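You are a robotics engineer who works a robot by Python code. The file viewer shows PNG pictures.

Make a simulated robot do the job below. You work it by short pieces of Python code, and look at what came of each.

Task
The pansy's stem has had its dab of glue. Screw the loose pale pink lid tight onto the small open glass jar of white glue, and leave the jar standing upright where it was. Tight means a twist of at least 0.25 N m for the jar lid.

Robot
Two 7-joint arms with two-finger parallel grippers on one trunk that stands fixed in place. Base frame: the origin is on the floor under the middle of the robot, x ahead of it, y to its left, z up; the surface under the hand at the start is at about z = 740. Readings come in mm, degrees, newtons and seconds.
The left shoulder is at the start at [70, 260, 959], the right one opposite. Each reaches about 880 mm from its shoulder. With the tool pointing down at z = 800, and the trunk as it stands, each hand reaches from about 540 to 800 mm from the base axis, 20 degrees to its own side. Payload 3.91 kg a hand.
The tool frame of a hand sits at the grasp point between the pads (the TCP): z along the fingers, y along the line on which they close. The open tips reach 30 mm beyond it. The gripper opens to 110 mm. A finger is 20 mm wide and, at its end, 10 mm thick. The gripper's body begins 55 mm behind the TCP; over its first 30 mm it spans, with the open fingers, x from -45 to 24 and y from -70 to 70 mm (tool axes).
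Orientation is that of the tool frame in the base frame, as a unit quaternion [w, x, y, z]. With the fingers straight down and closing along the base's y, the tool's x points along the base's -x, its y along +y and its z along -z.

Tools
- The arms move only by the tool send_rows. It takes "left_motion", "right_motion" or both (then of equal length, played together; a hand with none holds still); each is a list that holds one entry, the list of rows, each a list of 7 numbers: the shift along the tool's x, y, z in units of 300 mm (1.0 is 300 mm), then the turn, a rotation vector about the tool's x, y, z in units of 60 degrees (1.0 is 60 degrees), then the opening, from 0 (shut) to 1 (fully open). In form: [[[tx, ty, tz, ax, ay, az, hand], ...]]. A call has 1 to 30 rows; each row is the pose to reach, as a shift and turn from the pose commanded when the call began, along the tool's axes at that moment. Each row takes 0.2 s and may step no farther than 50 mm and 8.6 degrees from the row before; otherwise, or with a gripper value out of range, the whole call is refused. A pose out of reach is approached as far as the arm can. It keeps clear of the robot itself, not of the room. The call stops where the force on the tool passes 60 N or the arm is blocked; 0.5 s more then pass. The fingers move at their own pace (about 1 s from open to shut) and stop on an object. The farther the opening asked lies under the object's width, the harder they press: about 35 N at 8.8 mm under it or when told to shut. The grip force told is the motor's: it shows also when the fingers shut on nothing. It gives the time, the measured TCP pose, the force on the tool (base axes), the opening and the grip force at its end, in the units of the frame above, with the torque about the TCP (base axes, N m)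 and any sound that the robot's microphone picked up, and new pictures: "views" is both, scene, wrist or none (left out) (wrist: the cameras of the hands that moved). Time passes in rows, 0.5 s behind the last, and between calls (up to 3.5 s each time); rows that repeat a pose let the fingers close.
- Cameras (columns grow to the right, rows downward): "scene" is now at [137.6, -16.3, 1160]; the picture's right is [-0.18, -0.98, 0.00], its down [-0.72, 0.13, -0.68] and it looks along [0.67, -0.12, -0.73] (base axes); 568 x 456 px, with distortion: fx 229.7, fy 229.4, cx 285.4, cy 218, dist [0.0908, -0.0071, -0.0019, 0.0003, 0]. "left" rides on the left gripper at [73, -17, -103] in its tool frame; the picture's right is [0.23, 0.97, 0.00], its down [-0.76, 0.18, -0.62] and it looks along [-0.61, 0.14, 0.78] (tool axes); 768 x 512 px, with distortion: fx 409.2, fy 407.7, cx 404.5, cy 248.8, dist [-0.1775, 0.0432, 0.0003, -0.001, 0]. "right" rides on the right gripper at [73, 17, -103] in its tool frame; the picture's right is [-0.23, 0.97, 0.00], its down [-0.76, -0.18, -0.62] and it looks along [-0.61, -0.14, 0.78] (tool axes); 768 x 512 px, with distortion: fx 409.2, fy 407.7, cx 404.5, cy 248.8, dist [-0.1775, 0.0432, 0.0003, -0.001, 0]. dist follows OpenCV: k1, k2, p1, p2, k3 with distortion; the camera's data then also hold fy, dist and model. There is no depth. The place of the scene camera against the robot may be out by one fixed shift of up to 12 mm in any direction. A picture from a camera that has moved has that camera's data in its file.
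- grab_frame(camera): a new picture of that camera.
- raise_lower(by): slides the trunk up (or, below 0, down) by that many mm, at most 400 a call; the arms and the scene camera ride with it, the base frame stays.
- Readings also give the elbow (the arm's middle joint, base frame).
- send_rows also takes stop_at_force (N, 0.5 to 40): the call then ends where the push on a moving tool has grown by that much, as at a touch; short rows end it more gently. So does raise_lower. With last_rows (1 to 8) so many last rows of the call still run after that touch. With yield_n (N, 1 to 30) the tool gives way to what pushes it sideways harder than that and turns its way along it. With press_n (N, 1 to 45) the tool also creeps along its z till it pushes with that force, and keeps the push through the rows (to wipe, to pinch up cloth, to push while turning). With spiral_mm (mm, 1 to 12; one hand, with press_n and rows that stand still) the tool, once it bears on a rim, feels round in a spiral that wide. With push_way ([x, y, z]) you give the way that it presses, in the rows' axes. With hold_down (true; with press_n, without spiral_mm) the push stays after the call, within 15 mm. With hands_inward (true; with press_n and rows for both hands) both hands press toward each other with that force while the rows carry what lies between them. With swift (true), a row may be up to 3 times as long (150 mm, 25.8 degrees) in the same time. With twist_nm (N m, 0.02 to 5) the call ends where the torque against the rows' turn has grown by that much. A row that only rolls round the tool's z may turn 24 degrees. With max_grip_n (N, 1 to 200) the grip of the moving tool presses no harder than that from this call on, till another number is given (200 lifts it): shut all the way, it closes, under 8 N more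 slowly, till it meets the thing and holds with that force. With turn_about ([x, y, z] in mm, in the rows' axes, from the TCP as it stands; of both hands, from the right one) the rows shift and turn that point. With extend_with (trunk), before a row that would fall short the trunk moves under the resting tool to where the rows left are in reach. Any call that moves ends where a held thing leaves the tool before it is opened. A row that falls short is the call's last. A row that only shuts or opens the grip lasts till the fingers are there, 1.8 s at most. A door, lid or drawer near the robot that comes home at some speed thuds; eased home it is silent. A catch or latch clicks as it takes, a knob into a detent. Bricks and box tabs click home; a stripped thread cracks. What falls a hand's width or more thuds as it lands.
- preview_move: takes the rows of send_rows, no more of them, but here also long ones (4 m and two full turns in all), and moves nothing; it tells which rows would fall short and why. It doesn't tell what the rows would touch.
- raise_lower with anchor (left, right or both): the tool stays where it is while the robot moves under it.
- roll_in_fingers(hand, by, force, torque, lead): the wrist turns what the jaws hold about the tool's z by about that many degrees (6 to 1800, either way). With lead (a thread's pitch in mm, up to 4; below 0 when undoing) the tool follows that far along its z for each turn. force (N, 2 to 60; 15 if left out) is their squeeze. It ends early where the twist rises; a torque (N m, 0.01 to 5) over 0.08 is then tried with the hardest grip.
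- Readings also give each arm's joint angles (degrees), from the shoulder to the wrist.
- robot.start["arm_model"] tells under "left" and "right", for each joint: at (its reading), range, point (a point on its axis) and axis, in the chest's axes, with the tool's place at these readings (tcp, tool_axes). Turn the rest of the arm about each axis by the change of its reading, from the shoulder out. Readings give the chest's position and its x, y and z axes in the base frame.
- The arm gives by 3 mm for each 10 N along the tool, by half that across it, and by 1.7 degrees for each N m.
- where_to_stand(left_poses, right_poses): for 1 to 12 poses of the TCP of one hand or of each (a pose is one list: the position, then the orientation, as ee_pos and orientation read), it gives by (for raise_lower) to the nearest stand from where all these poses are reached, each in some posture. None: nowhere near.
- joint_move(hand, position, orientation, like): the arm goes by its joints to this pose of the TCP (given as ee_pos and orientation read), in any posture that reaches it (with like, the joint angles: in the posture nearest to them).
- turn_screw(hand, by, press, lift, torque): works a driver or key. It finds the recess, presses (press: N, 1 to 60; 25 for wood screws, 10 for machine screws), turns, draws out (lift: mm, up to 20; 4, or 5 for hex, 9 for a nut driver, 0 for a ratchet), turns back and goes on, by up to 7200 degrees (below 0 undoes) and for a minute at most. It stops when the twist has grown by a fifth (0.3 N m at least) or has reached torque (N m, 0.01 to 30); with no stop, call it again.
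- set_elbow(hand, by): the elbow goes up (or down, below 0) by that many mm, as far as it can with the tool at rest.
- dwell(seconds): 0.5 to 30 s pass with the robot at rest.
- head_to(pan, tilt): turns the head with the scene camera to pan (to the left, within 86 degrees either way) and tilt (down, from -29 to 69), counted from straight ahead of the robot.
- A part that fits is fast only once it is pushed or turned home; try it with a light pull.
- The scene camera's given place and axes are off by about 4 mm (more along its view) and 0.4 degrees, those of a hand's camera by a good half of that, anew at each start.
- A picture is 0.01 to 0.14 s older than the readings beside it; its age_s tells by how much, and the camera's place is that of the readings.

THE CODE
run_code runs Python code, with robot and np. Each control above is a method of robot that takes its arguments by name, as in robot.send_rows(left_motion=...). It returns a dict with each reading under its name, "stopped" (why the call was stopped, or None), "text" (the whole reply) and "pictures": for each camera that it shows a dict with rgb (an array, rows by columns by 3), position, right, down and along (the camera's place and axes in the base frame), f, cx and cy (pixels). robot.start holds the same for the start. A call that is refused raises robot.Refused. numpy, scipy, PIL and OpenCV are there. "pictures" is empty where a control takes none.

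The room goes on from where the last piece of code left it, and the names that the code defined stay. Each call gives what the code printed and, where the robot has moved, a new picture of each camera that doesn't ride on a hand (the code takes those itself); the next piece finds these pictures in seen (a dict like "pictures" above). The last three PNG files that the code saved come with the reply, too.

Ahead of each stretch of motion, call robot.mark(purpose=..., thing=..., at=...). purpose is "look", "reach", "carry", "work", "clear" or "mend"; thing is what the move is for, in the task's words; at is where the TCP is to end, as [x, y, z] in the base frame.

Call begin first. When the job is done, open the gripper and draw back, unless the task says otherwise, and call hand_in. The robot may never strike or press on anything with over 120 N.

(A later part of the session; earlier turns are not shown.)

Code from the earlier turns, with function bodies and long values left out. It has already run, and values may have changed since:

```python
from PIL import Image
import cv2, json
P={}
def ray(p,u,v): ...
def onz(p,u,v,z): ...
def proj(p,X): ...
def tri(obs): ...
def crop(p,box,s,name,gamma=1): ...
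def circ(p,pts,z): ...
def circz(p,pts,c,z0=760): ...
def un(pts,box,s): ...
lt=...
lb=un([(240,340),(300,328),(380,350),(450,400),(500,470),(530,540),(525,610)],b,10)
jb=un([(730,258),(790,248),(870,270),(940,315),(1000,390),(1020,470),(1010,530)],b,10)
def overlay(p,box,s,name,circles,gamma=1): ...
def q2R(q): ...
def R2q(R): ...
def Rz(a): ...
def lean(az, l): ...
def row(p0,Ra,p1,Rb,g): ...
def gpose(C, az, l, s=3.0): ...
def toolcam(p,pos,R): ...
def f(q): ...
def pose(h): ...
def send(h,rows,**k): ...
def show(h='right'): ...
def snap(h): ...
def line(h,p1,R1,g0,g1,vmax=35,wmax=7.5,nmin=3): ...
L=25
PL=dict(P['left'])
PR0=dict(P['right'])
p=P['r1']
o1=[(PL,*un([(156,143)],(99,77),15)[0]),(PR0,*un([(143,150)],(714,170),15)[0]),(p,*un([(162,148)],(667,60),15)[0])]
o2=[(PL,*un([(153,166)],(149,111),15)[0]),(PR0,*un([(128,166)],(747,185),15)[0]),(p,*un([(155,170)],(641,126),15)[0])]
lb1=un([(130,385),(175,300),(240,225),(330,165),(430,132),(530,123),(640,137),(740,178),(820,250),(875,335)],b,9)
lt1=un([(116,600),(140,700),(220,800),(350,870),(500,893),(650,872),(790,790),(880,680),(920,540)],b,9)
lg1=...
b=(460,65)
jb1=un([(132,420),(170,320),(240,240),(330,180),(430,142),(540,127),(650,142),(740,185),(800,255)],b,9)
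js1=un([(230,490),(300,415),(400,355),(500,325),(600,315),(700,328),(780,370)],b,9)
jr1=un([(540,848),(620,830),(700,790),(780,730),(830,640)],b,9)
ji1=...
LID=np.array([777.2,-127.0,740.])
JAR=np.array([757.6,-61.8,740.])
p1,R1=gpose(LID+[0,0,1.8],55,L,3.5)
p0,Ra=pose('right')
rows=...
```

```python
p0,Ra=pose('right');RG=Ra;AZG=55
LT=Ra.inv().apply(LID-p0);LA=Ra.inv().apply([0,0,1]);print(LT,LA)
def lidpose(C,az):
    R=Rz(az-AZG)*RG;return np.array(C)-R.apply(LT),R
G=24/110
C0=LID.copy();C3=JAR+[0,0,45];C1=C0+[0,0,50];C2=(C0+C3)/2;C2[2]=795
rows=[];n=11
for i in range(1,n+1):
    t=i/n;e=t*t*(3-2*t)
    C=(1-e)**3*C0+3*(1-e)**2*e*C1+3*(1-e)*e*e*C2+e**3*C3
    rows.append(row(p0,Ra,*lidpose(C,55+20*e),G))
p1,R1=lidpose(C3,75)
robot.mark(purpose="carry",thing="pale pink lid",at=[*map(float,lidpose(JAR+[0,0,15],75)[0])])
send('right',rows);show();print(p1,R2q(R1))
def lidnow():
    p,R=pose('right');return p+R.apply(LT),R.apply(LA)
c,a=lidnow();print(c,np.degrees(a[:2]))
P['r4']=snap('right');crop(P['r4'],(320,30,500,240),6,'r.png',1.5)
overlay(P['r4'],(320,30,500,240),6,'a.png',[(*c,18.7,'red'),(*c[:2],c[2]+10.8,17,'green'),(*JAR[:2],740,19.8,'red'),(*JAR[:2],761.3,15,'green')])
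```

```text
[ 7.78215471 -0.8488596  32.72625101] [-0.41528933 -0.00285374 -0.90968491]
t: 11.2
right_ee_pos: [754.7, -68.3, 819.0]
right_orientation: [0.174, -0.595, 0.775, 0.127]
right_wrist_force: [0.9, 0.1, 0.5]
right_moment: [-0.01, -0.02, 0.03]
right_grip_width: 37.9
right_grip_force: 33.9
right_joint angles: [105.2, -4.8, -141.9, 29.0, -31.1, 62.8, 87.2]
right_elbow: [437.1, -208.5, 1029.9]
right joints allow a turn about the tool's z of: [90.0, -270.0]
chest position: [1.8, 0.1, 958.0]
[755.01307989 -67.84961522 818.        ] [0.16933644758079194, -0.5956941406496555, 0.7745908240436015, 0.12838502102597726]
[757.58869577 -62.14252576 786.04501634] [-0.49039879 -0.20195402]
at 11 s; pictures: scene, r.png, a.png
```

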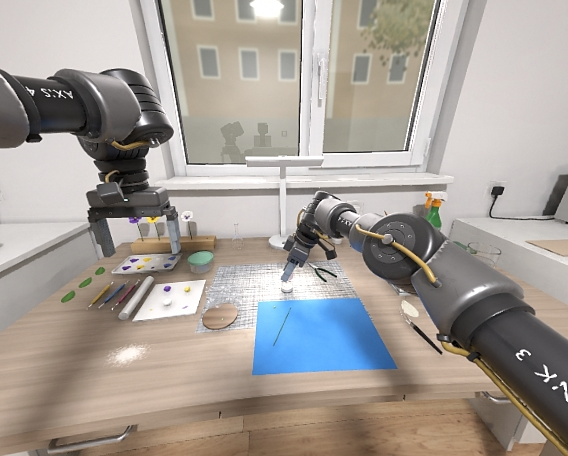

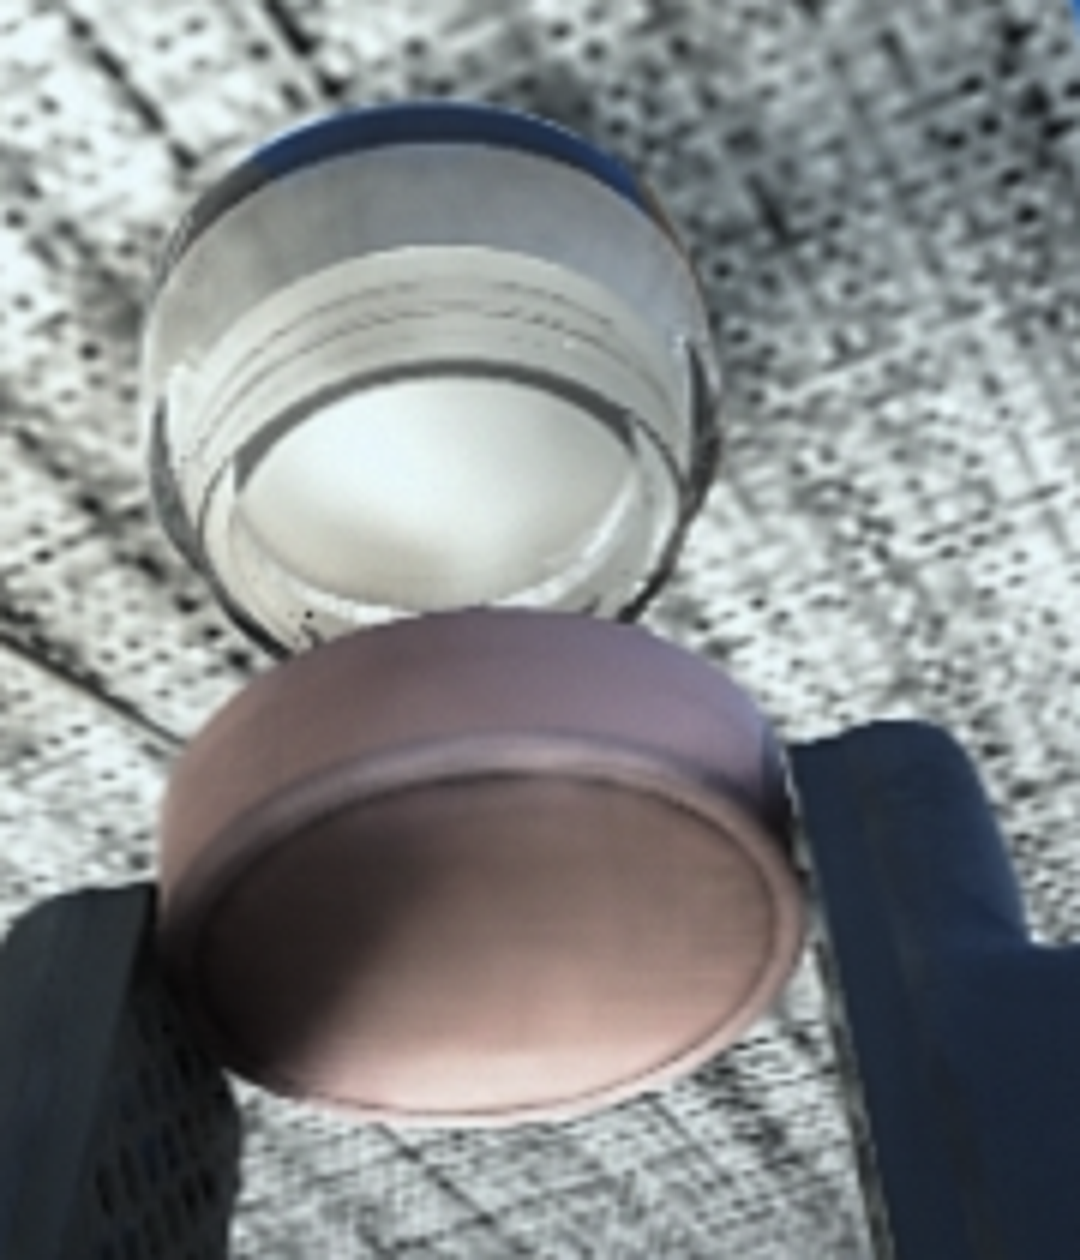

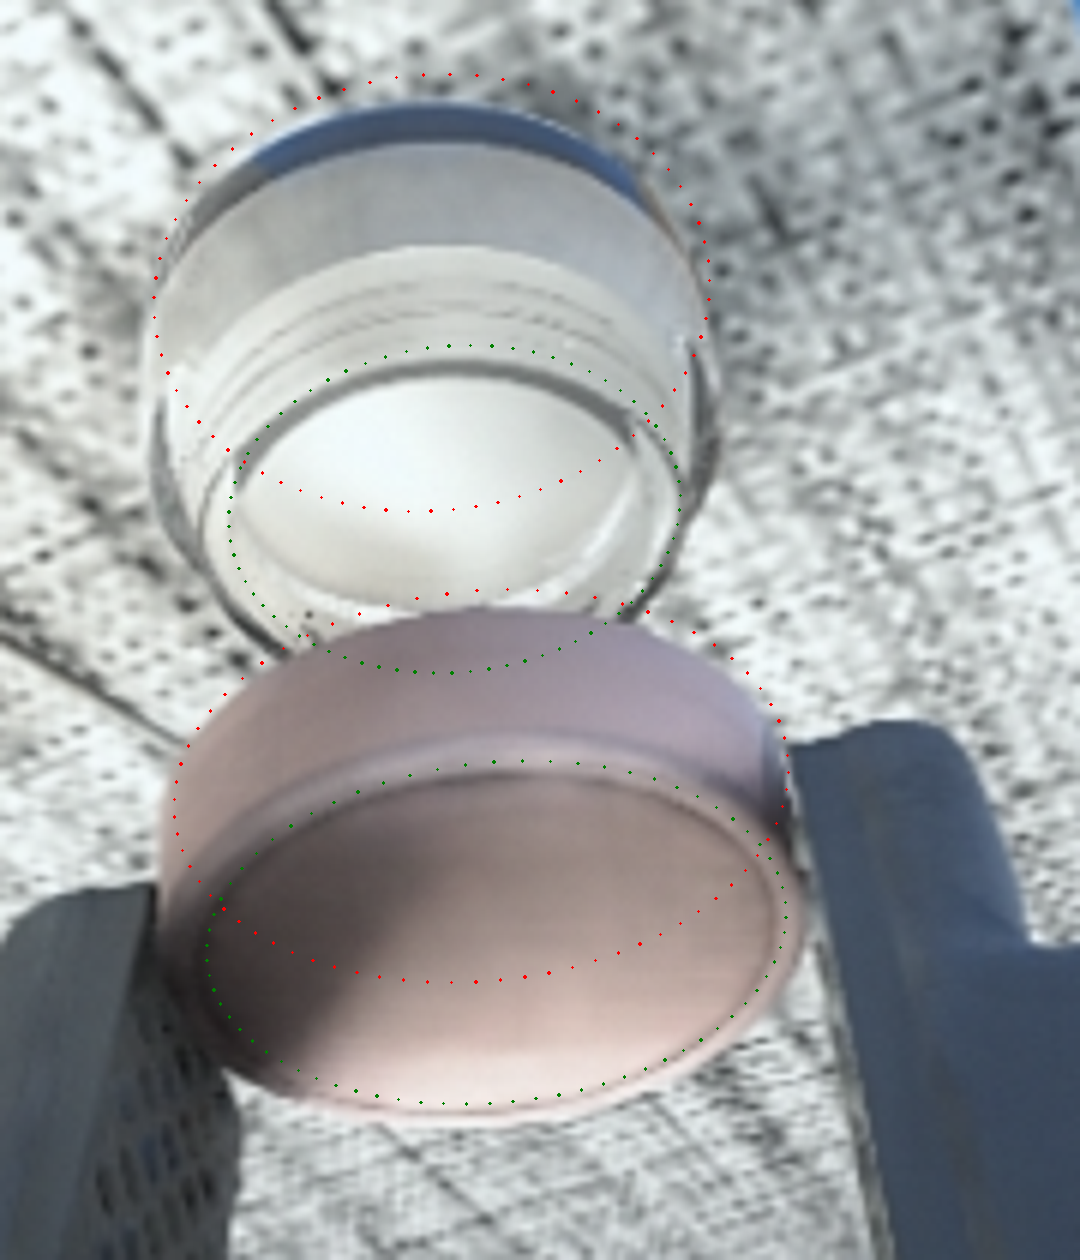

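```python
for k in ('r1','r2','r3','r4'):
    t=toolcam(P[k],P[k]['tcp'],P[k]['R']);print(k,t['position'].round(1),t['along'].round(4),t['right'].round(4))
p=P['r4'];b=(320,30)
lg4=un([(200,950),(240,872),(330,812),(430,780),(530,772),(630,785),(720,828),(775,910),(750,995),(660,1070),(560,1102),(450,1113),(340,1100)],b,6)
lb4=un([(165,790),(200,725),(280,660),(380,620),(490,605),(600,615),(700,655),(765,715)],b,6)
jb4=un([(160,268),(195,205),(260,148),(340,113),(430,100),(520,110),(600,146),(660,203),(700,280)],b,6)
jr4=un([(200,545),(215,485),(240,450),(640,420),(670,465),(682,520),(662,585),(630,620),(275,655),(225,600)],b,6)
ji4=un([(240,478),(280,428),(350,385),(450,366),(540,376),(600,402),(630,432)],b,6)
js4=un([(200,355),(260,298),(340,260),(430,244),(520,250),(600,283),(660,345)],b,6)
print('lid as if in r3',circ(P['r3'],lg4,750.8),circ(P['r3'],lb4,740))
for dz in(-1,0,1,2): print('lid',dz,circ(p,lg4,c[2]+10.8+dz),circ(p,lb4,c[2]+dz))
for z in (739,740,741,742,743): print('jb',z,circ(p,jb4,z),circ(P['r1'],jb1,z))
for z in (751,752,753,754): print('js',z,circ(p,js4,z),circ(P['r1'],js1,z))
for z in (760,761,762,763,764): print('jr',z,circ(p,jr4,z),circ(p,ji4,z),circ(P['r1'],ji1,z))
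```

```text
r1 [  73.8   16.9 -102.8] [-0.604  -0.1448  0.7837] [-0.2279  0.9736  0.0042]
r2 [  74.7   17.4 -103.4] [-0.608  -0.1432  0.7808] [-2.285e-01  9.736e-01  6.000e-04]
r3 [  74.7   17.4 -102.8] [-0.607  -0.1432  0.7817] [-2.301e-01  9.731e-01 -4.000e-04]
r4 [  73.5   16.3 -102.7] [-0.6058 -0.1426  0.7827] [-2.283e-01  9.736e-01  5.000e-04]
lid as if in r3 (array([ 776.7, -127.2,   17. ]), np.float64(0.1)) (array([ 777.3, -126.7,   19.2]), np.float64(0.03))
lid -1 (array([759.1, -60.2,  17.3]), np.float64(0.09)) (array([759.3, -59.8,  19.4]), np.float64(0.02))
lid 0 (array([758.5, -61.5,  17.1]), np.float64(0.09)) (array([758.8, -60.9,  19.2]), np.float64(0.02))
lid 1 (array([757.9, -62.8,  16.9]), np.float64(0.09)) (array([758.3, -62.1,  19. ]), np.float64(0.02))
lid 2 (array([757.4, -64.1,  16.7]), np.float64(0.09)) (array([757.8, -63.2,  18.8]), np.float64(0.02))
jb 739 (array([759.4, -59.6,  19.9]), np.float64(0.13)) (array([757.9, -60.8,  19.8]), np.float64(0.14))
jb 740 (array([759.1, -60.4,  19.8]), np.float64(0.13)) (array([757.5, -61.8,  19.7]), np.float64(0.14))
jb 741 (array([758.7, -61.1,  19.6]), np.float64(0.13)) (array([757.1, -62.8,  19.6]), np.float64(0.14))
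jb 742 (array([758.4, -61.9,  19.5]), np.float64(0.13)) (array([756.7, -63.8,  19.4]), np.float64(0.14))
jb 743 (array([758. , -62.7,  19.4]), np.float64(0.13)) (array([756.3, -64.8,  19.3]), np.float64(0.14))
js 751 (array([760. , -59.5,  17.9]), np.float64(0.1)) (array([758.8, -60.5,  18.3]), np.float64(0.09))
js 752 (array([759.6, -60.4,  17.8]), np.float64(0.1)) (array([758.4, -61.6,  18.2]), np.float64(0.09))
js 753 (array([759.2, -61.2,  17.7]), np.float64(0.1)) (array([757.9, -62.7,  18.1]), np.float64(0.09))
js 754 (array([758.8, -62.1,  17.5]), np.float64(0.1)) (array([757.5, -63.8,  17.9]), np.float64(0.09))
jr 760 (array([759.5, -59.7,  16.1]), np.float64(0.16)) (array([759.2, -59.9,  14.8]), np.float64(0.07)) (array([758.2, -61.9,  14.1]), np.float64(0.46))
jr 761 (array([759.1, -60.6,  16. ]), np.float64(0.15)) (array([758.8, -60.8,  14.7]), np.float64(0.07)) (array([757.7, -63.1,  14. ]), np.float64(0.46))
jr 762 (array([758.7, -61.5,  15.8]), np.float64(0.15)) (array([758.4, -61.7,  14.5]), np.float64(0.07)) (array([757.3, -64.3,  13.9]), np.float64(0.46))
jr 763 (array([758.3, -62.4,  15.7]), np.float64(0.15)) (array([758. , -62.6,  14.4]), np.float64(0.07)) (array([756.8, -65.4,  13.8]), np.float64(0.45))
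jr 764 (array([757.9, -63.3,  15.6]), np.float64(0.15)) (array([757.6, -63.6,  14.3]), np.float64(0.07)) (array([756.3, -66.6,  13.7]), np.float64(0.45))
at 11 s; pictures: none, as the robot has not moved
```

```python
c,a=lidnow()
tgt=np.array([c[0]+.5,c[1]+.6,765]);p1,R1=lidpose(tgt,75)
send('right',line('right',p1,R1,G,G,vmax=8));show()
c,a=lidnow();print(c,np.degrees(a[:2]))
P['r5']=snap('right')
# lid in the camera's own frame (from r3)
def camR(p): return np.array([p['right'],p['down'],p['along']]).T
LC=camR(P['r3']).T@(np.array([777,-127,740])-P['r3']['position'])
def lidcam(p): return p['position']+camR(p)@LC
c=lidcam(P['r5']);print(c)
overlay(P['r5'],(320,70,500,240),6,'a.png',[(*c,19.2,'red'),(*c[:2],c[2]+10.8,17,'green'),(*c[:2],740,19.8,'red'),(*c[:2],752.5,17.8,'blue')],1.5)
```

```text
t: 12.3
right_ee_pos: [754.1, -68.8, 797.3]
right_orientation: [0.169, -0.594, 0.776, 0.13]
right_wrist_force: [0.7, 1.1, 0.5]
right_moment: [-0.02, 0.02, 0.01]
right_grip_width: 37.9
right_grip_force: 33.9
right_joint angles: [103.3, -4.7, -141.5, 29.0, -30.9, 61.5, 86.8]
right_elbow: [441.0, -207.5, 1022.1]
right joints allow a turn about the tool's z of: [90.0, -270.0]
chest position: [1.8, 0.2, 958.0]
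[756.59847656 -62.68341025 764.30553161] [ 0.19208358 -0.13284509]
[756.79537514 -61.87743227 764.85014701]
at 12 s; pictures: scene, a.png
```

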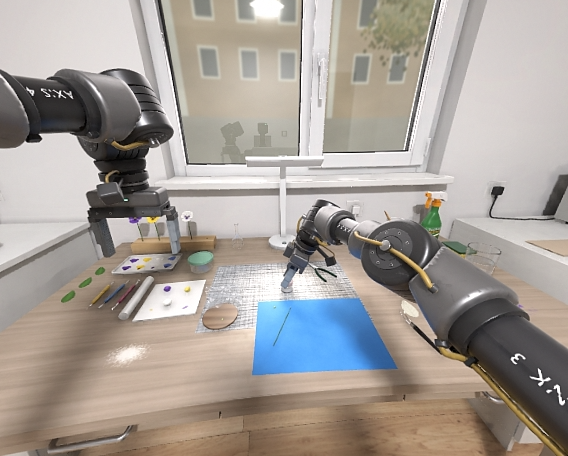

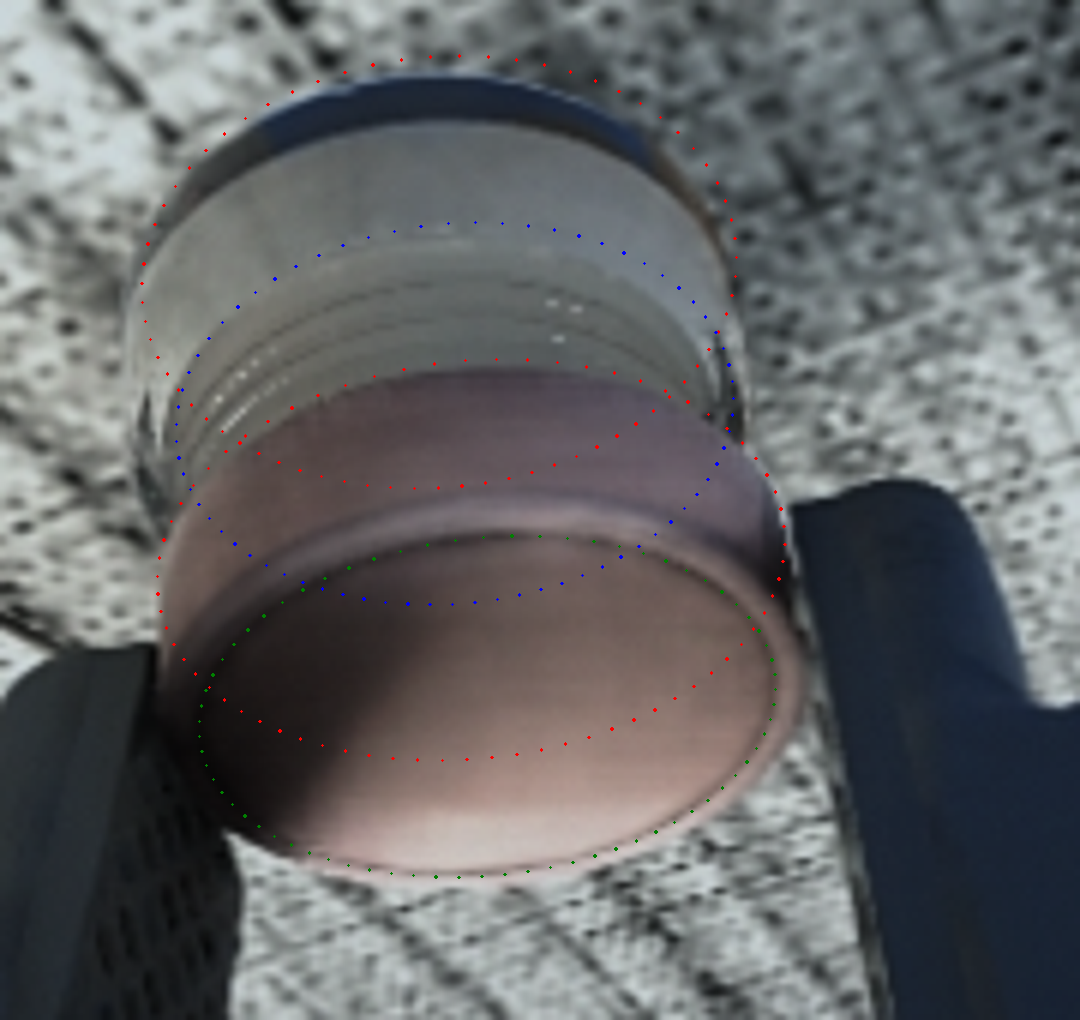

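```python
p0,Ra=pose('right')
rows=[row(p0,Ra,p0+[1.0,1.1,-0.3-1.2*i],Ra,G) for i in range(0,13)]
send('right',rows,stop_at_force=4);show()
def report(name):
    c,a=lidnow();print('lid',c.round(1),np.degrees(a[:2]).round(1))
    P[name]=snap('right');c=lidcam(P[name]);print('lidcam',c.round(1))
    overlay(P[name],(320,90,500,240),6,'a.png',[(*c,19.2,'red'),(*c[:2],c[2]+10.8,17,'green'),(*c[:2],740.5,19.7,'red')],1.2)
report('r6')
```

```text
t: 13.9
right_ee_pos: [756.2, -67.3, 794.4]
right_orientation: [0.17, -0.593, 0.776, 0.129]
right_wrist_force: [-0.2, -0.3, 0.5]
right_moment: [-0.01, -0.03, -0.01]
right_grip_width: 37.9
right_grip_force: 33.9
right_joint angles: [102.3, -5.5, -142.6, 26.9, -29.9, 62.7, 87.4]
right_elbow: [439.9, -205.8, 1015.1]
right joints allow a turn about the tool's z of: [90.0, -270.0]
chest position: [1.7, 0.3, 958.0]
stopped in row 6 (right hand): the force on the tool changed by as much as was asked; the commanded pose now lies on the row's line, as far along as the tool got
lid [758.8 -61.2 761.4] [ 0.  -0.1]
lidcam [759.1 -59.  761.9]
at 14 s; pictures: scene, a.png
```

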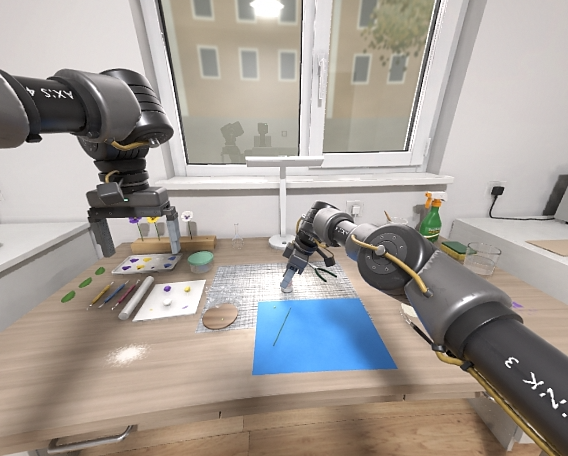

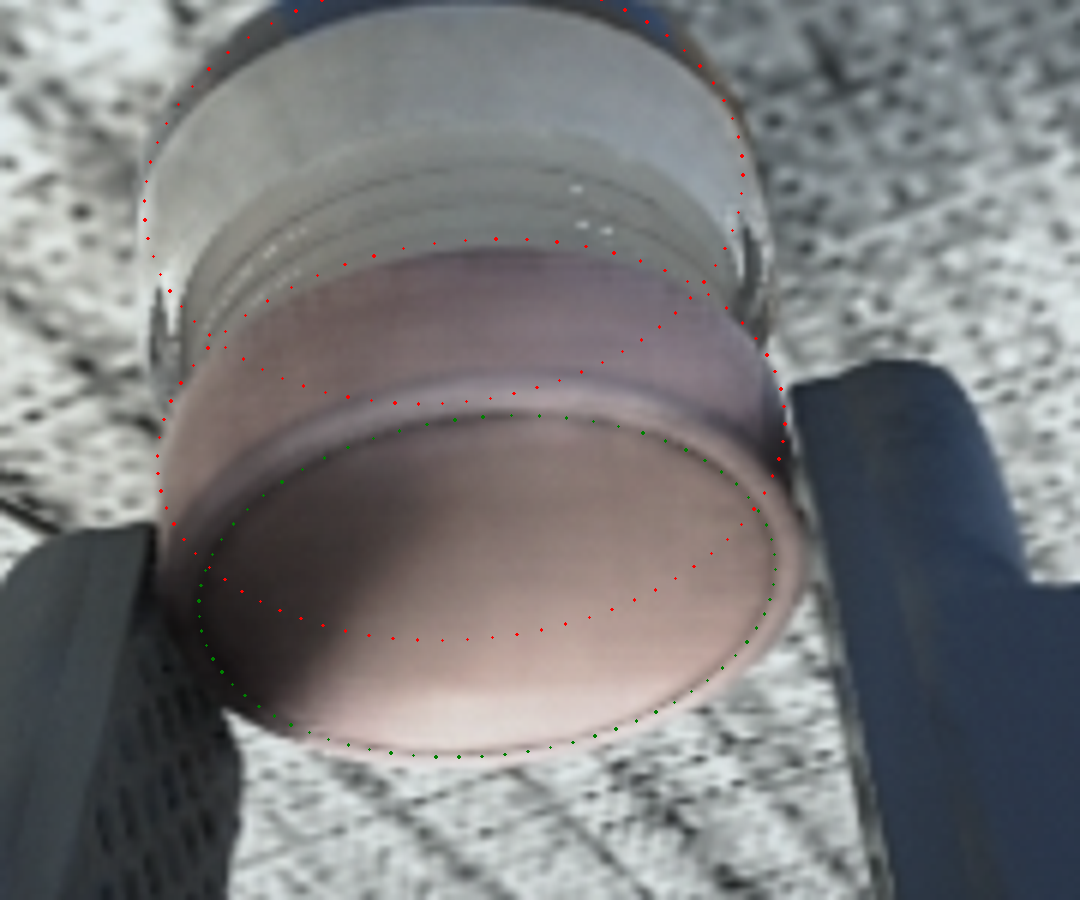

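```python
P['l6']=snap('left')
a=np.array(crop(P['l6'],(40,120,120,200),12,'l.png',1.3));b=np.array(crop(P['left'],(40,120,120,200),12,'l.png',1.3))
Image.fromarray(np.hstack([a,b])).save('l.png')
c=lidcam(P['r6'])
overlay(P['r6'],(330,70,470,190),8,'a.png',[(*c,19.2,'red'),(*c[:2],740.5,19.7,'red'),(*c[:2],752.5,17.8,'blue')],1.0)
```

```text
at 14 s; pictures: l.png, a.png
```

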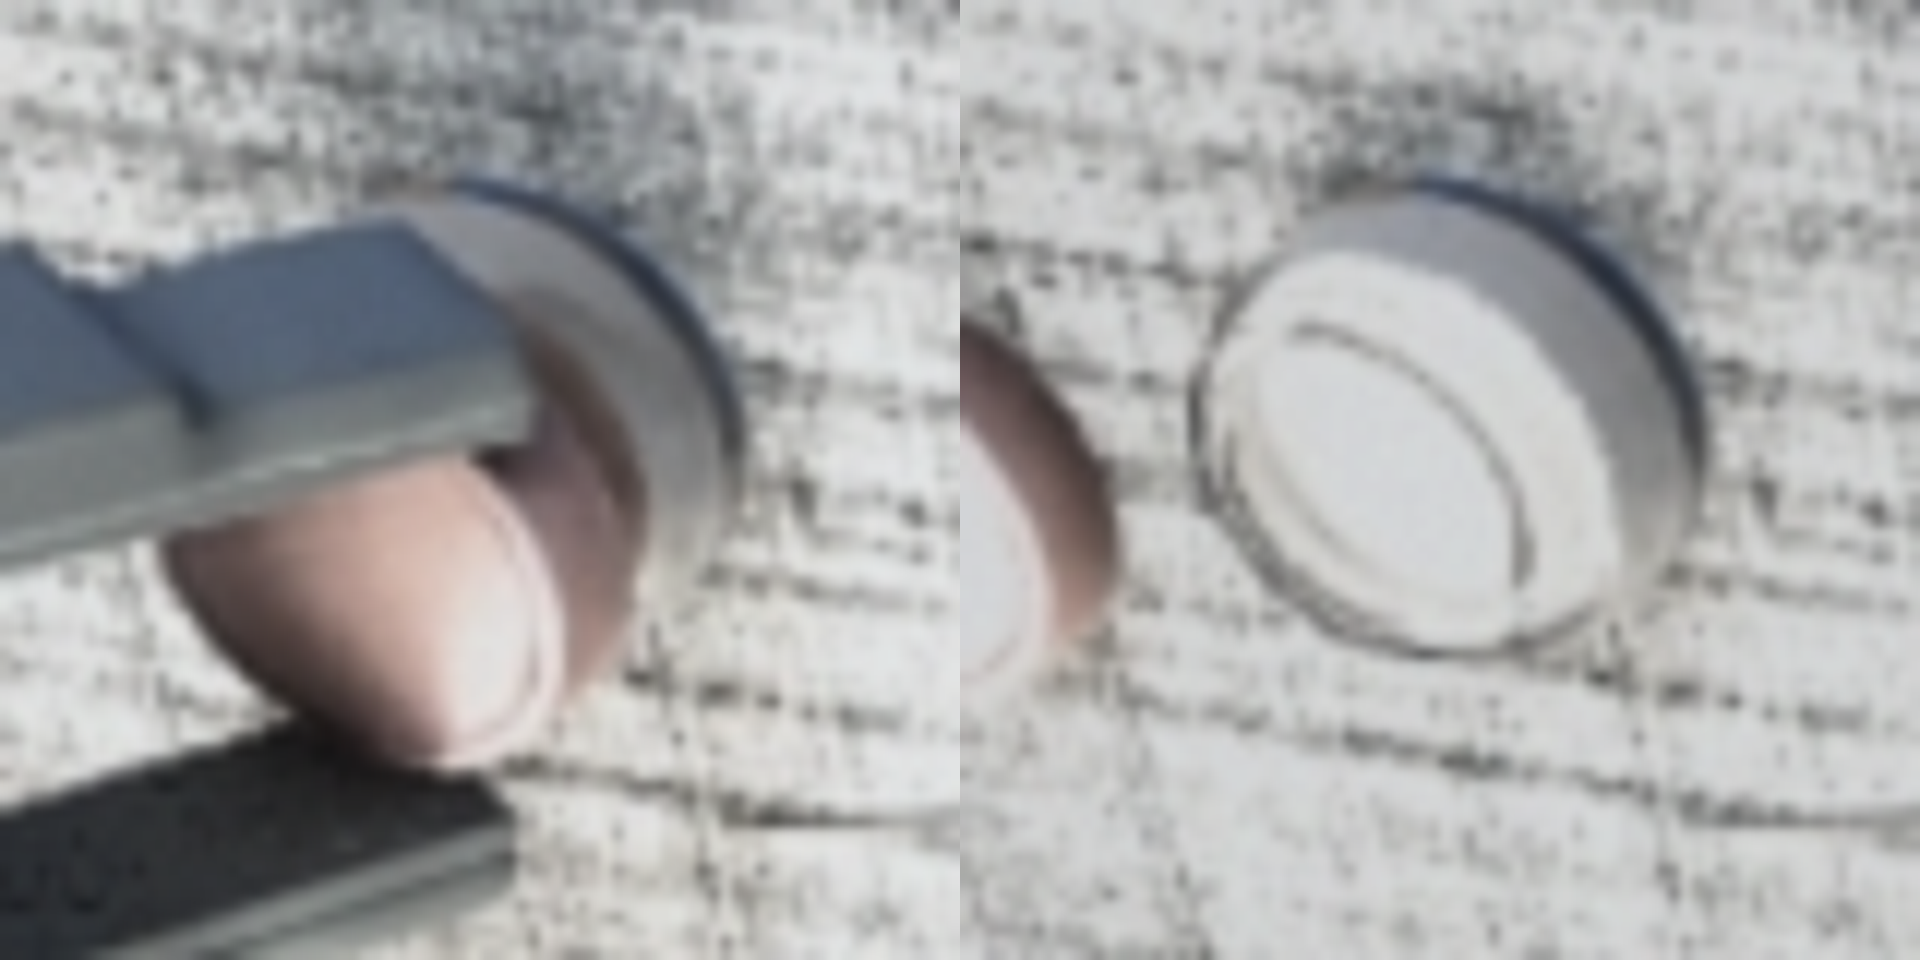

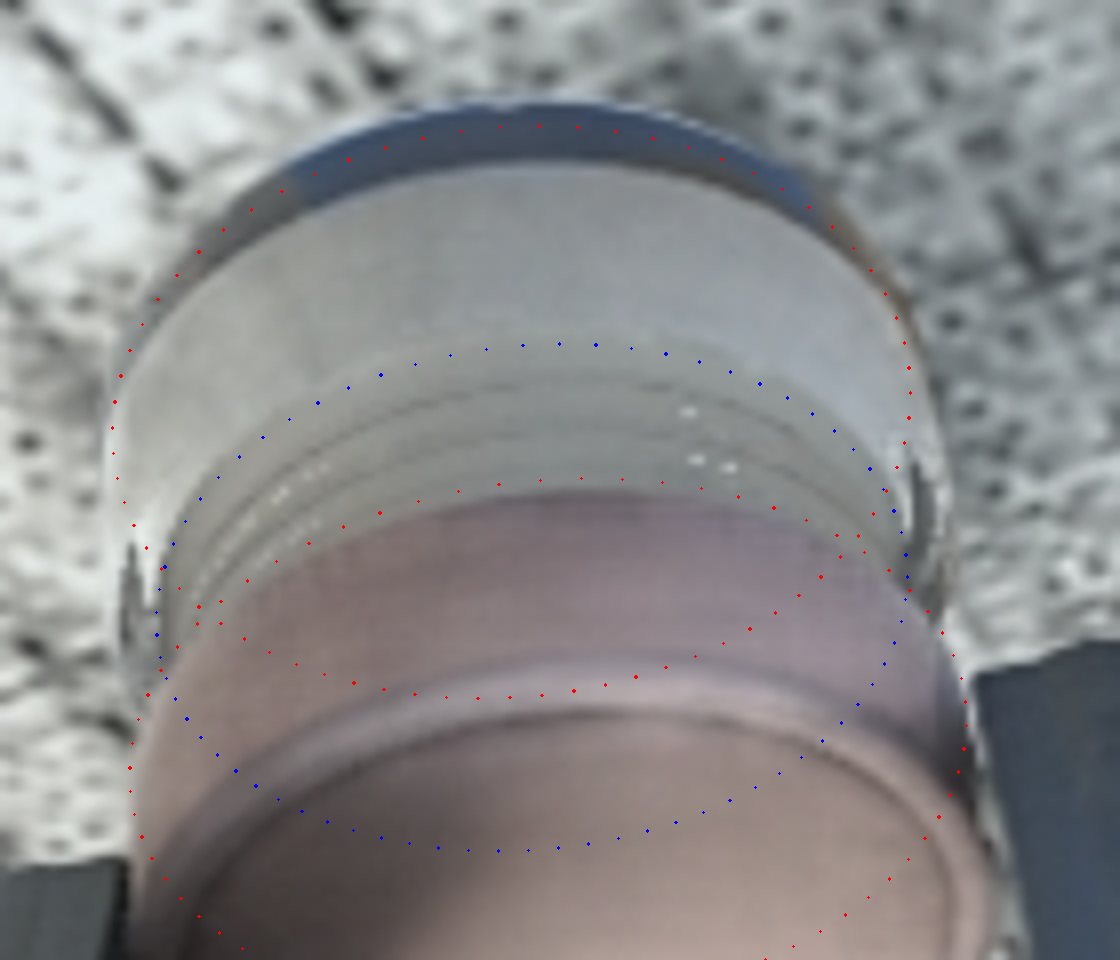

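```python
p=P['l6'];b=(40,120)
ltl=un([(160,545),(180,605),(230,675),(300,730),(380,765),(450,772),(520,752),(558,700),(565,630),(545,555),(500,485)],b,12)
lbl=un([(545,335),(595,390),(635,465),(648,530),(640,590)],b,12)
jbl=un([(400,183),(470,176),(540,188),(620,228),(690,295),(735,375),(745,450),(735,520)],b,12)
print('left: jar',circ(p,jbl,740),'lid top',circ(p,ltl,772),'lid bot',circ(p,lbl,761.7))
for z in (770,771,772,773,774): print(z,circ(p,ltl,z))
jrl=un([(1190-960,400),(1203-960,490),(1260-960,580),(1340-960,640),(1430-960,658),(1510-960,640)],b,12)
print('rim',circ(p,jrl,761.5))
p=P['r6'];b=(330,70)
jb6=un([(130,325),(190,235),(280,163),(400,113),(530,98),(660,112),(770,157),(850,222),(905,295)],b,8)
print(c,circ(p,jb6,740),circ(p,jb6,741))
# register camera poses by the mat's texture
sift=cv2.SIFT_create()
def rect(p,cx=750,cy=-110,w=220,s=4):
    g=np.arange(w*s)/s-w/2;X,Y=np.meshgrid(cx+g,cy+g);W=np.c_[X.ravel(),Y.ravel(),740+0*X.ravel()]
    U=proj(p,W).astype(np.float32).reshape(w*s,w*s,2)
    return cv2.remap(p['rgb'],U[...,0],U[...,1],cv2.INTER_CUBIC)
Rs={k:rect(P[k]) for k in('r1','r4','r5','r6')}
Image.fromarray(np.hstack([Rs['r4'],Rs['r6']])).save('a.png')
F={k:sift.detectAndCompute(cv2.cvtColor(v,cv2.COLOR_RGB2GRAY),None) for k,v in Rs.items()}
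for k in('r1','r5','r6'):
    m=[a for a,b_ in cv2.BFMatcher().knnMatch(F['r4'][1],F[k][1],2) if a.distance<.8*b_.distance]
    A=np.array([F['r4'][0][a.queryIdx].pt for a in m])/4-110+[750,-110];B=np.array([F[k][0][a.trainIdx].pt for a in m])/4-110+[750,-110]
    M,inl=cv2.estimateAffinePartial2D(A,B,ransacReprojThreshold=.4)
    sc=np.hypot(*M[:,0]);print(k,inl.sum(),sc,'dz',(sc-1)*(P[k]['position'][2]-740),M@[759,-60.5,1],P[k]['position'].round(1))
```

```text
left: jar (array([759.2, -62.7,  19.5]), np.float64(0.25)) lid top (array([760.4, -59.1,  19. ]), np.float64(0.35)) lid bot (array([754.9, -57. ,  18.9]), np.float64(0.04))
770 (array([761.8, -60.8,  19.1]), np.float64(0.35))
771 (array([761.1, -60. ,  19.1]), np.float64(0.35))
772 (array([760.4, -59.1,  19. ]), np.float64(0.35))
773 (array([759.7, -58.2,  19. ]), np.float64(0.35))
774 (array([759. , -57.3,  18.9]), np.float64(0.35))
rim (array([759.1, -61.6,  15.9]), np.float64(0.27))
[759.07254432 -59.04049563 761.87016935] (array([758.5, -60. ,  19.7]), np.float64(0.14)) (array([758.1, -61. ,  19.5]), np.float64(0.13))
r1 1430 0.9956389950802831 dz -0.6546203432090515 [757.74858438 -62.43888831] [ 697.4 -213.3  890.1]
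r5 1979 0.996053756401353 dz -0.47399367049232216 [758.01305366 -61.62159045] [ 708.7 -170.3  860.1]
r6 2041 0.996408874125844 dz -0.4209370480780963 [758.19293756 -60.35996801] [ 710.8 -167.3  857.2]
at 14 s; pictures: a.png
```

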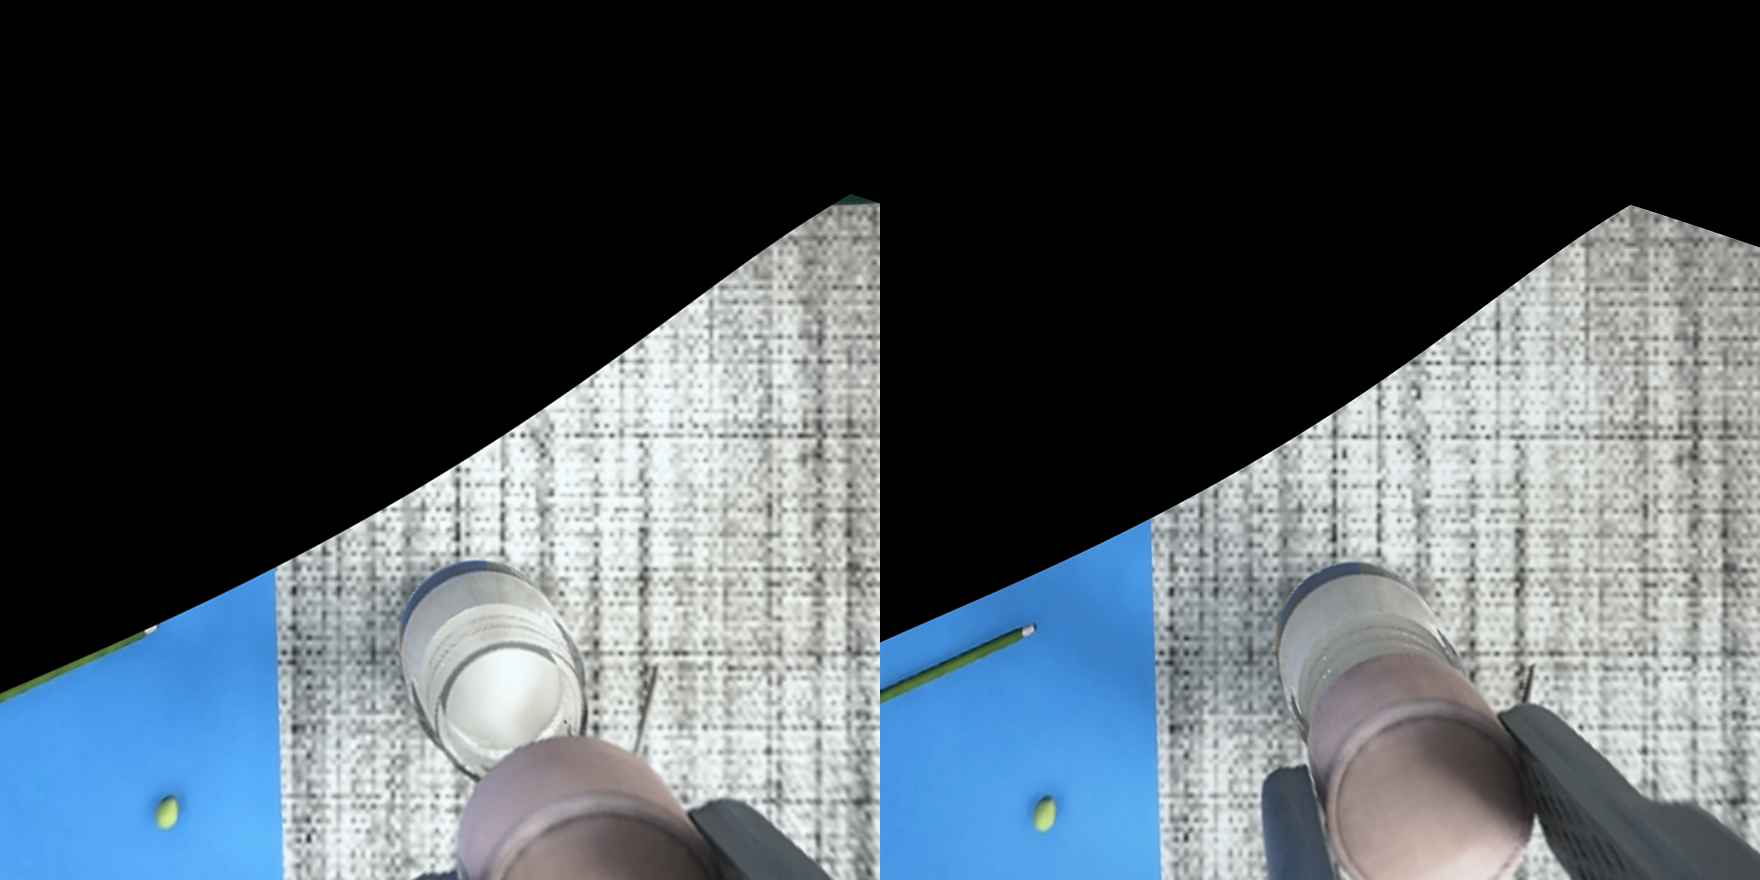

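```python
p0,Ra=pose('right')
rows=[row(p0,Ra,p0+[-.5,-1.0,.6],Ra,G)]+[row(p0,Ra,p0+[-1.0,-2.1,.6-1.2*i],Ra,G) for i in range(0,12)]
send('right',rows,stop_at_force=4);show()
def report(name):
    c,a=lidnow();print('lid',c.round(1),np.degrees(a[:2]).round(1))
    P[name]=snap('right');c=lidcam(P[name]);print('lidcam',c.round(1))
    overlay(P[name],(320,75,500,235),6,'a.png',[(*c,19.2,'red'),(*c[:2],c[2]+10.8,17,'green'),(*c[:2],741,19.5,'red')],1.2)
    P['l'+name]=snap('left');crop(P['l'+name],(40,120,120,200),10,'l.png',1.3)
report('r7')
```

```text
t: 15.6
right_ee_pos: [755.0, -69.8, 794.9]
right_orientation: [0.169, -0.594, 0.776, 0.13]
right_wrist_force: [-0.9, -0.6, 1.6]
right_moment: [-0.01, 0.01, 0.02]
right_grip_width: 37.9
right_grip_force: 33.3
right_joint angles: [102.9, -4.8, -141.7, 28.5, -30.8, 61.6, 86.6]
right_elbow: [441.1, -210.5, 1019.0]
right joints allow a turn about the tool's z of: [90.0, -270.0]
chest position: [1.6, 0.3, 958.0]
stopped in row 6 (right hand): the force on the tool changed by as much as was asked; the commanded pose now lies on the row's line, as far along as the tool got
lid [757.5 -63.7 761.9] [ 0.2 -0.1]
lidcam [757.6 -61.8 761.9]
at 16 s; pictures: scene, a.png, l.png
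```

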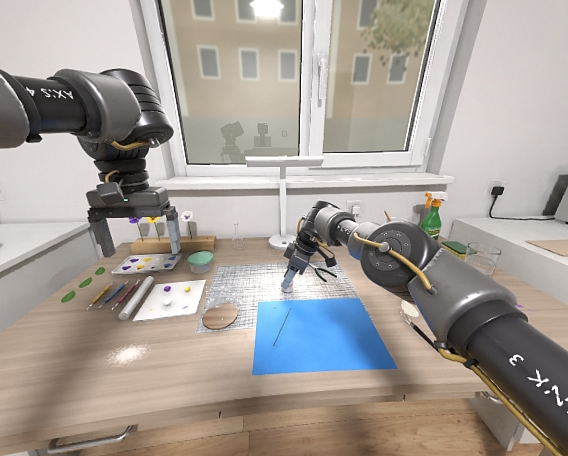

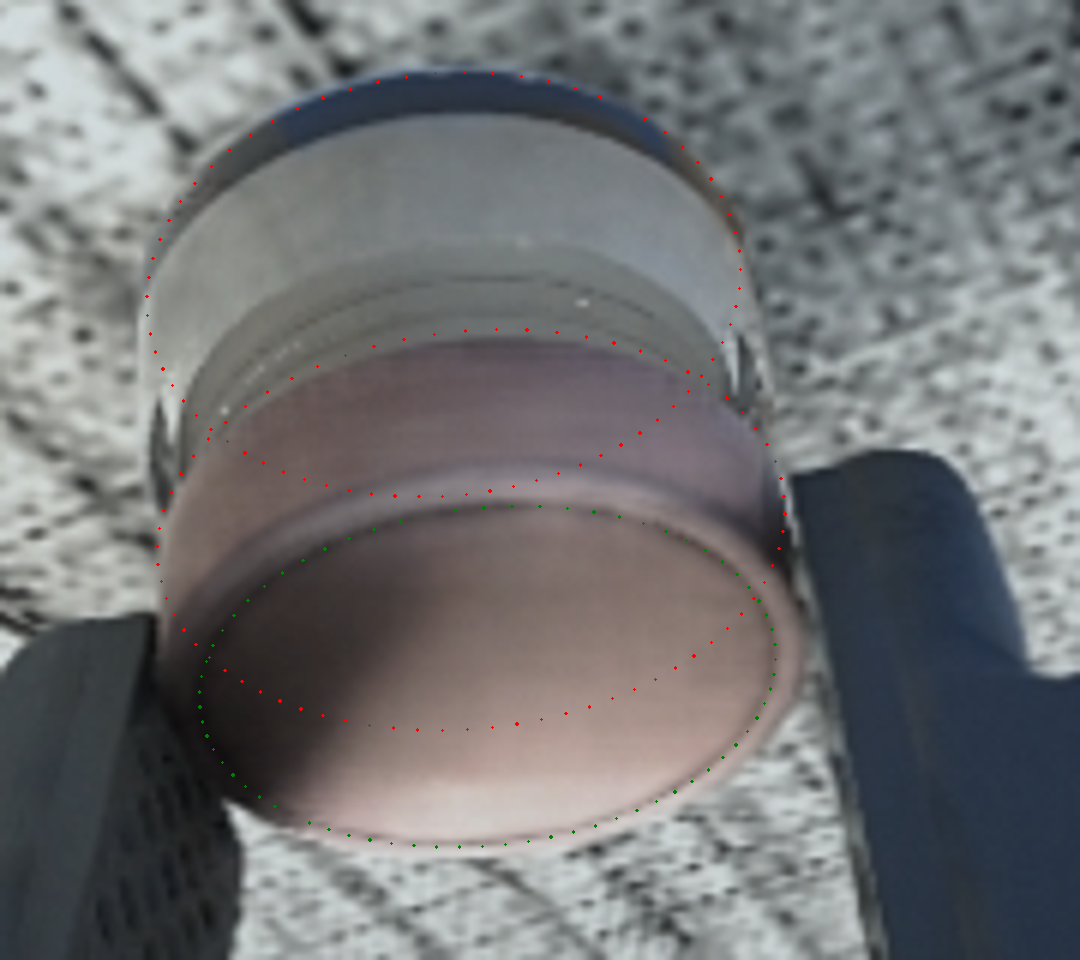

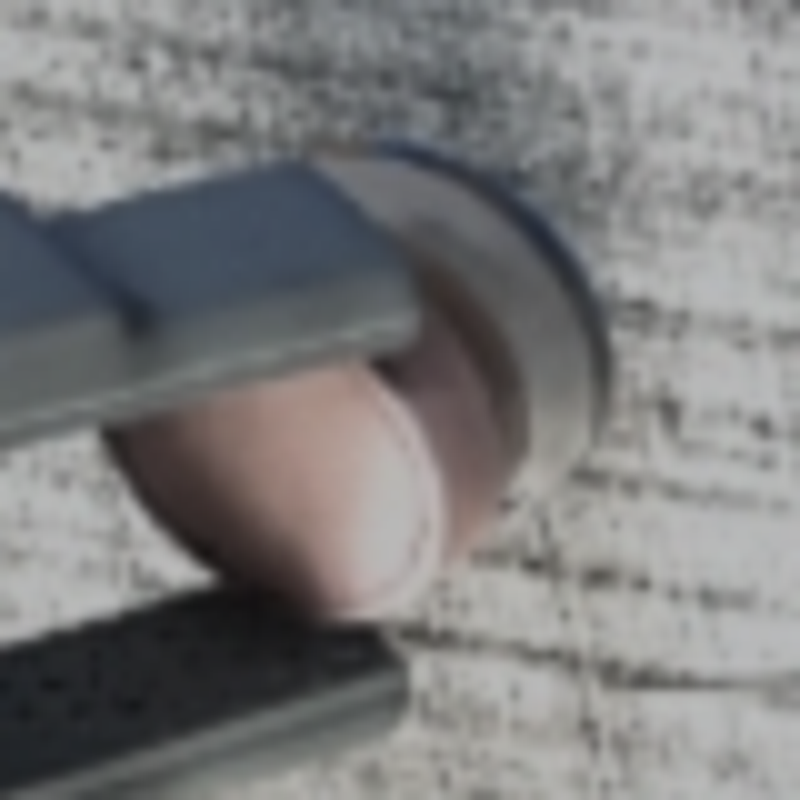

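```python
p=P['lr7'];b=(40,120)
lt7=un([(103,435),(125,490),(170,550),(230,595),(300,620),(350,622),(400,605),(437,565),(443,510),(425,450),(385,390)],b,10)
for z in (771,772,773): print(z,circ(p,lt7,z))
for z in (740,741): print(circ(p,jbl,z))
print(circ(p,jrl,761.5),circ(p,jrl,762.5))
c=circ(p,lt7,772)[0]
overlay(p,(40,120,120,200),12,'l.png',[(*c[:2],772,19,'red'),(*c[:2],762,19,'green'),(*c[:2],741,19.5,'red')])
```

```text
771 (array([759.6, -62.9,  18.9]), np.float64(0.34))
772 (array([758.9, -62. ,  18.8]), np.float64(0.34))
773 (array([758.2, -61.1,  18.8]), np.float64(0.33))
(array([759.2, -62.8,  19.5]), np.float64(0.25))
(array([758.6, -62. ,  19.5]), np.float64(0.25))
(array([759.2, -61.6,  15.9]), np.float64(0.27)) (array([758.5, -60.8,  15.9]), np.float64(0.27))
at 16 s; pictures: l.png
```

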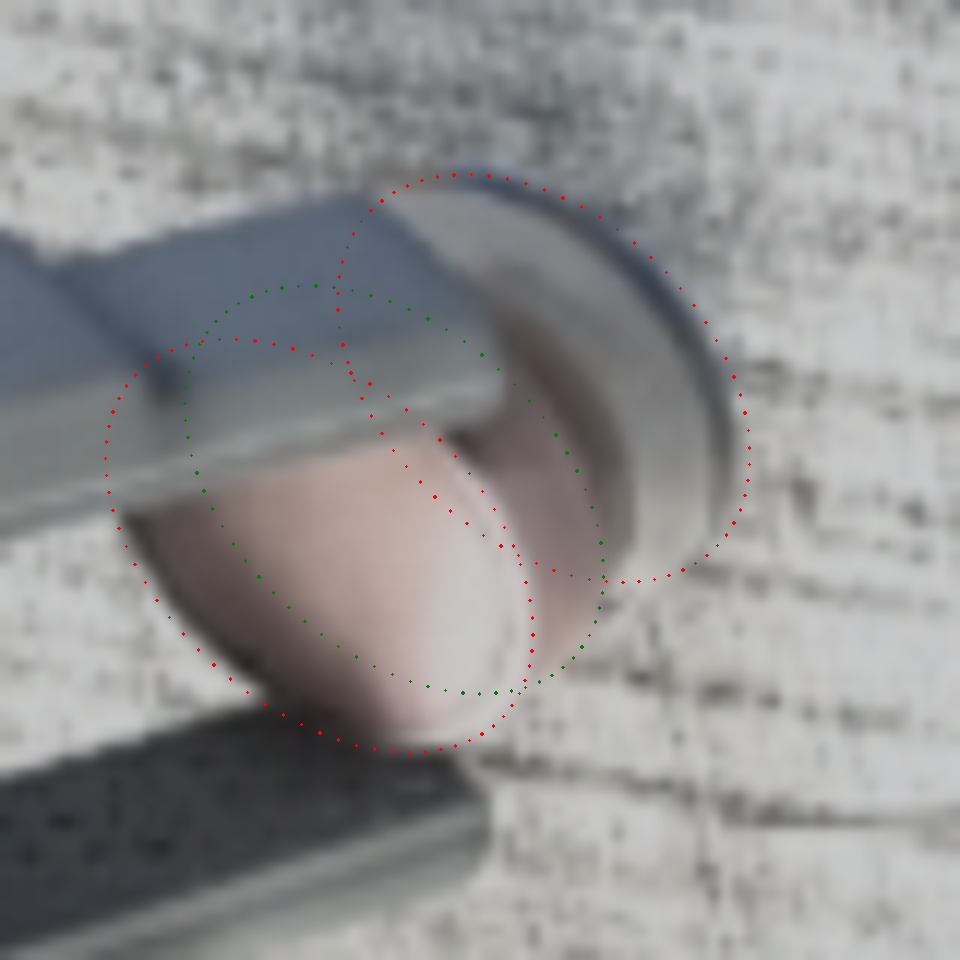

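```python
p0,Ra=pose('right')
robot.mark(purpose="work",thing="pale pink lid",at=[*map(float,p0-[0,0,5])])
def down(): return [*map(float,pose('right')[1].inv().apply([0,0,-1]))]
send('right',[[0,0,0,0,0,0,G]]*5,press_n=8,spiral_mm=3,push_way=down());show()
report('r8')
```

```text
t: 32.5
right_ee_pos: [755.5, -68.1, 791.7]
right_orientation: [0.171, -0.593, 0.776, 0.13]
right_wrist_force: [1.6, 0.1, 8.1]
right_mean force: [0.51, 0.36, 7.91]
right_moment: [-0.09, 0.09, 0.04]
right_grip_width: 37.9
right_grip_force: 33.3
right_joint angles: [101.9, -5.4, -142.2, 26.7, -30.4, 62.3, 86.8]
right_elbow: [440.5, -201.2, 1012.2]
right joints allow a turn about the tool's z of: [90.0, -270.0]
the right tool went since the first touch: [1.4, 2.4, -3.1]
chest position: [-1.0, 1.0, 958.5]
lid [758.1 -61.9 758.7] [ 0.  -0.3]
lidcam [758.5 -61.9 758.7]
at 34 s; pictures: scene, a.png, l.png
```

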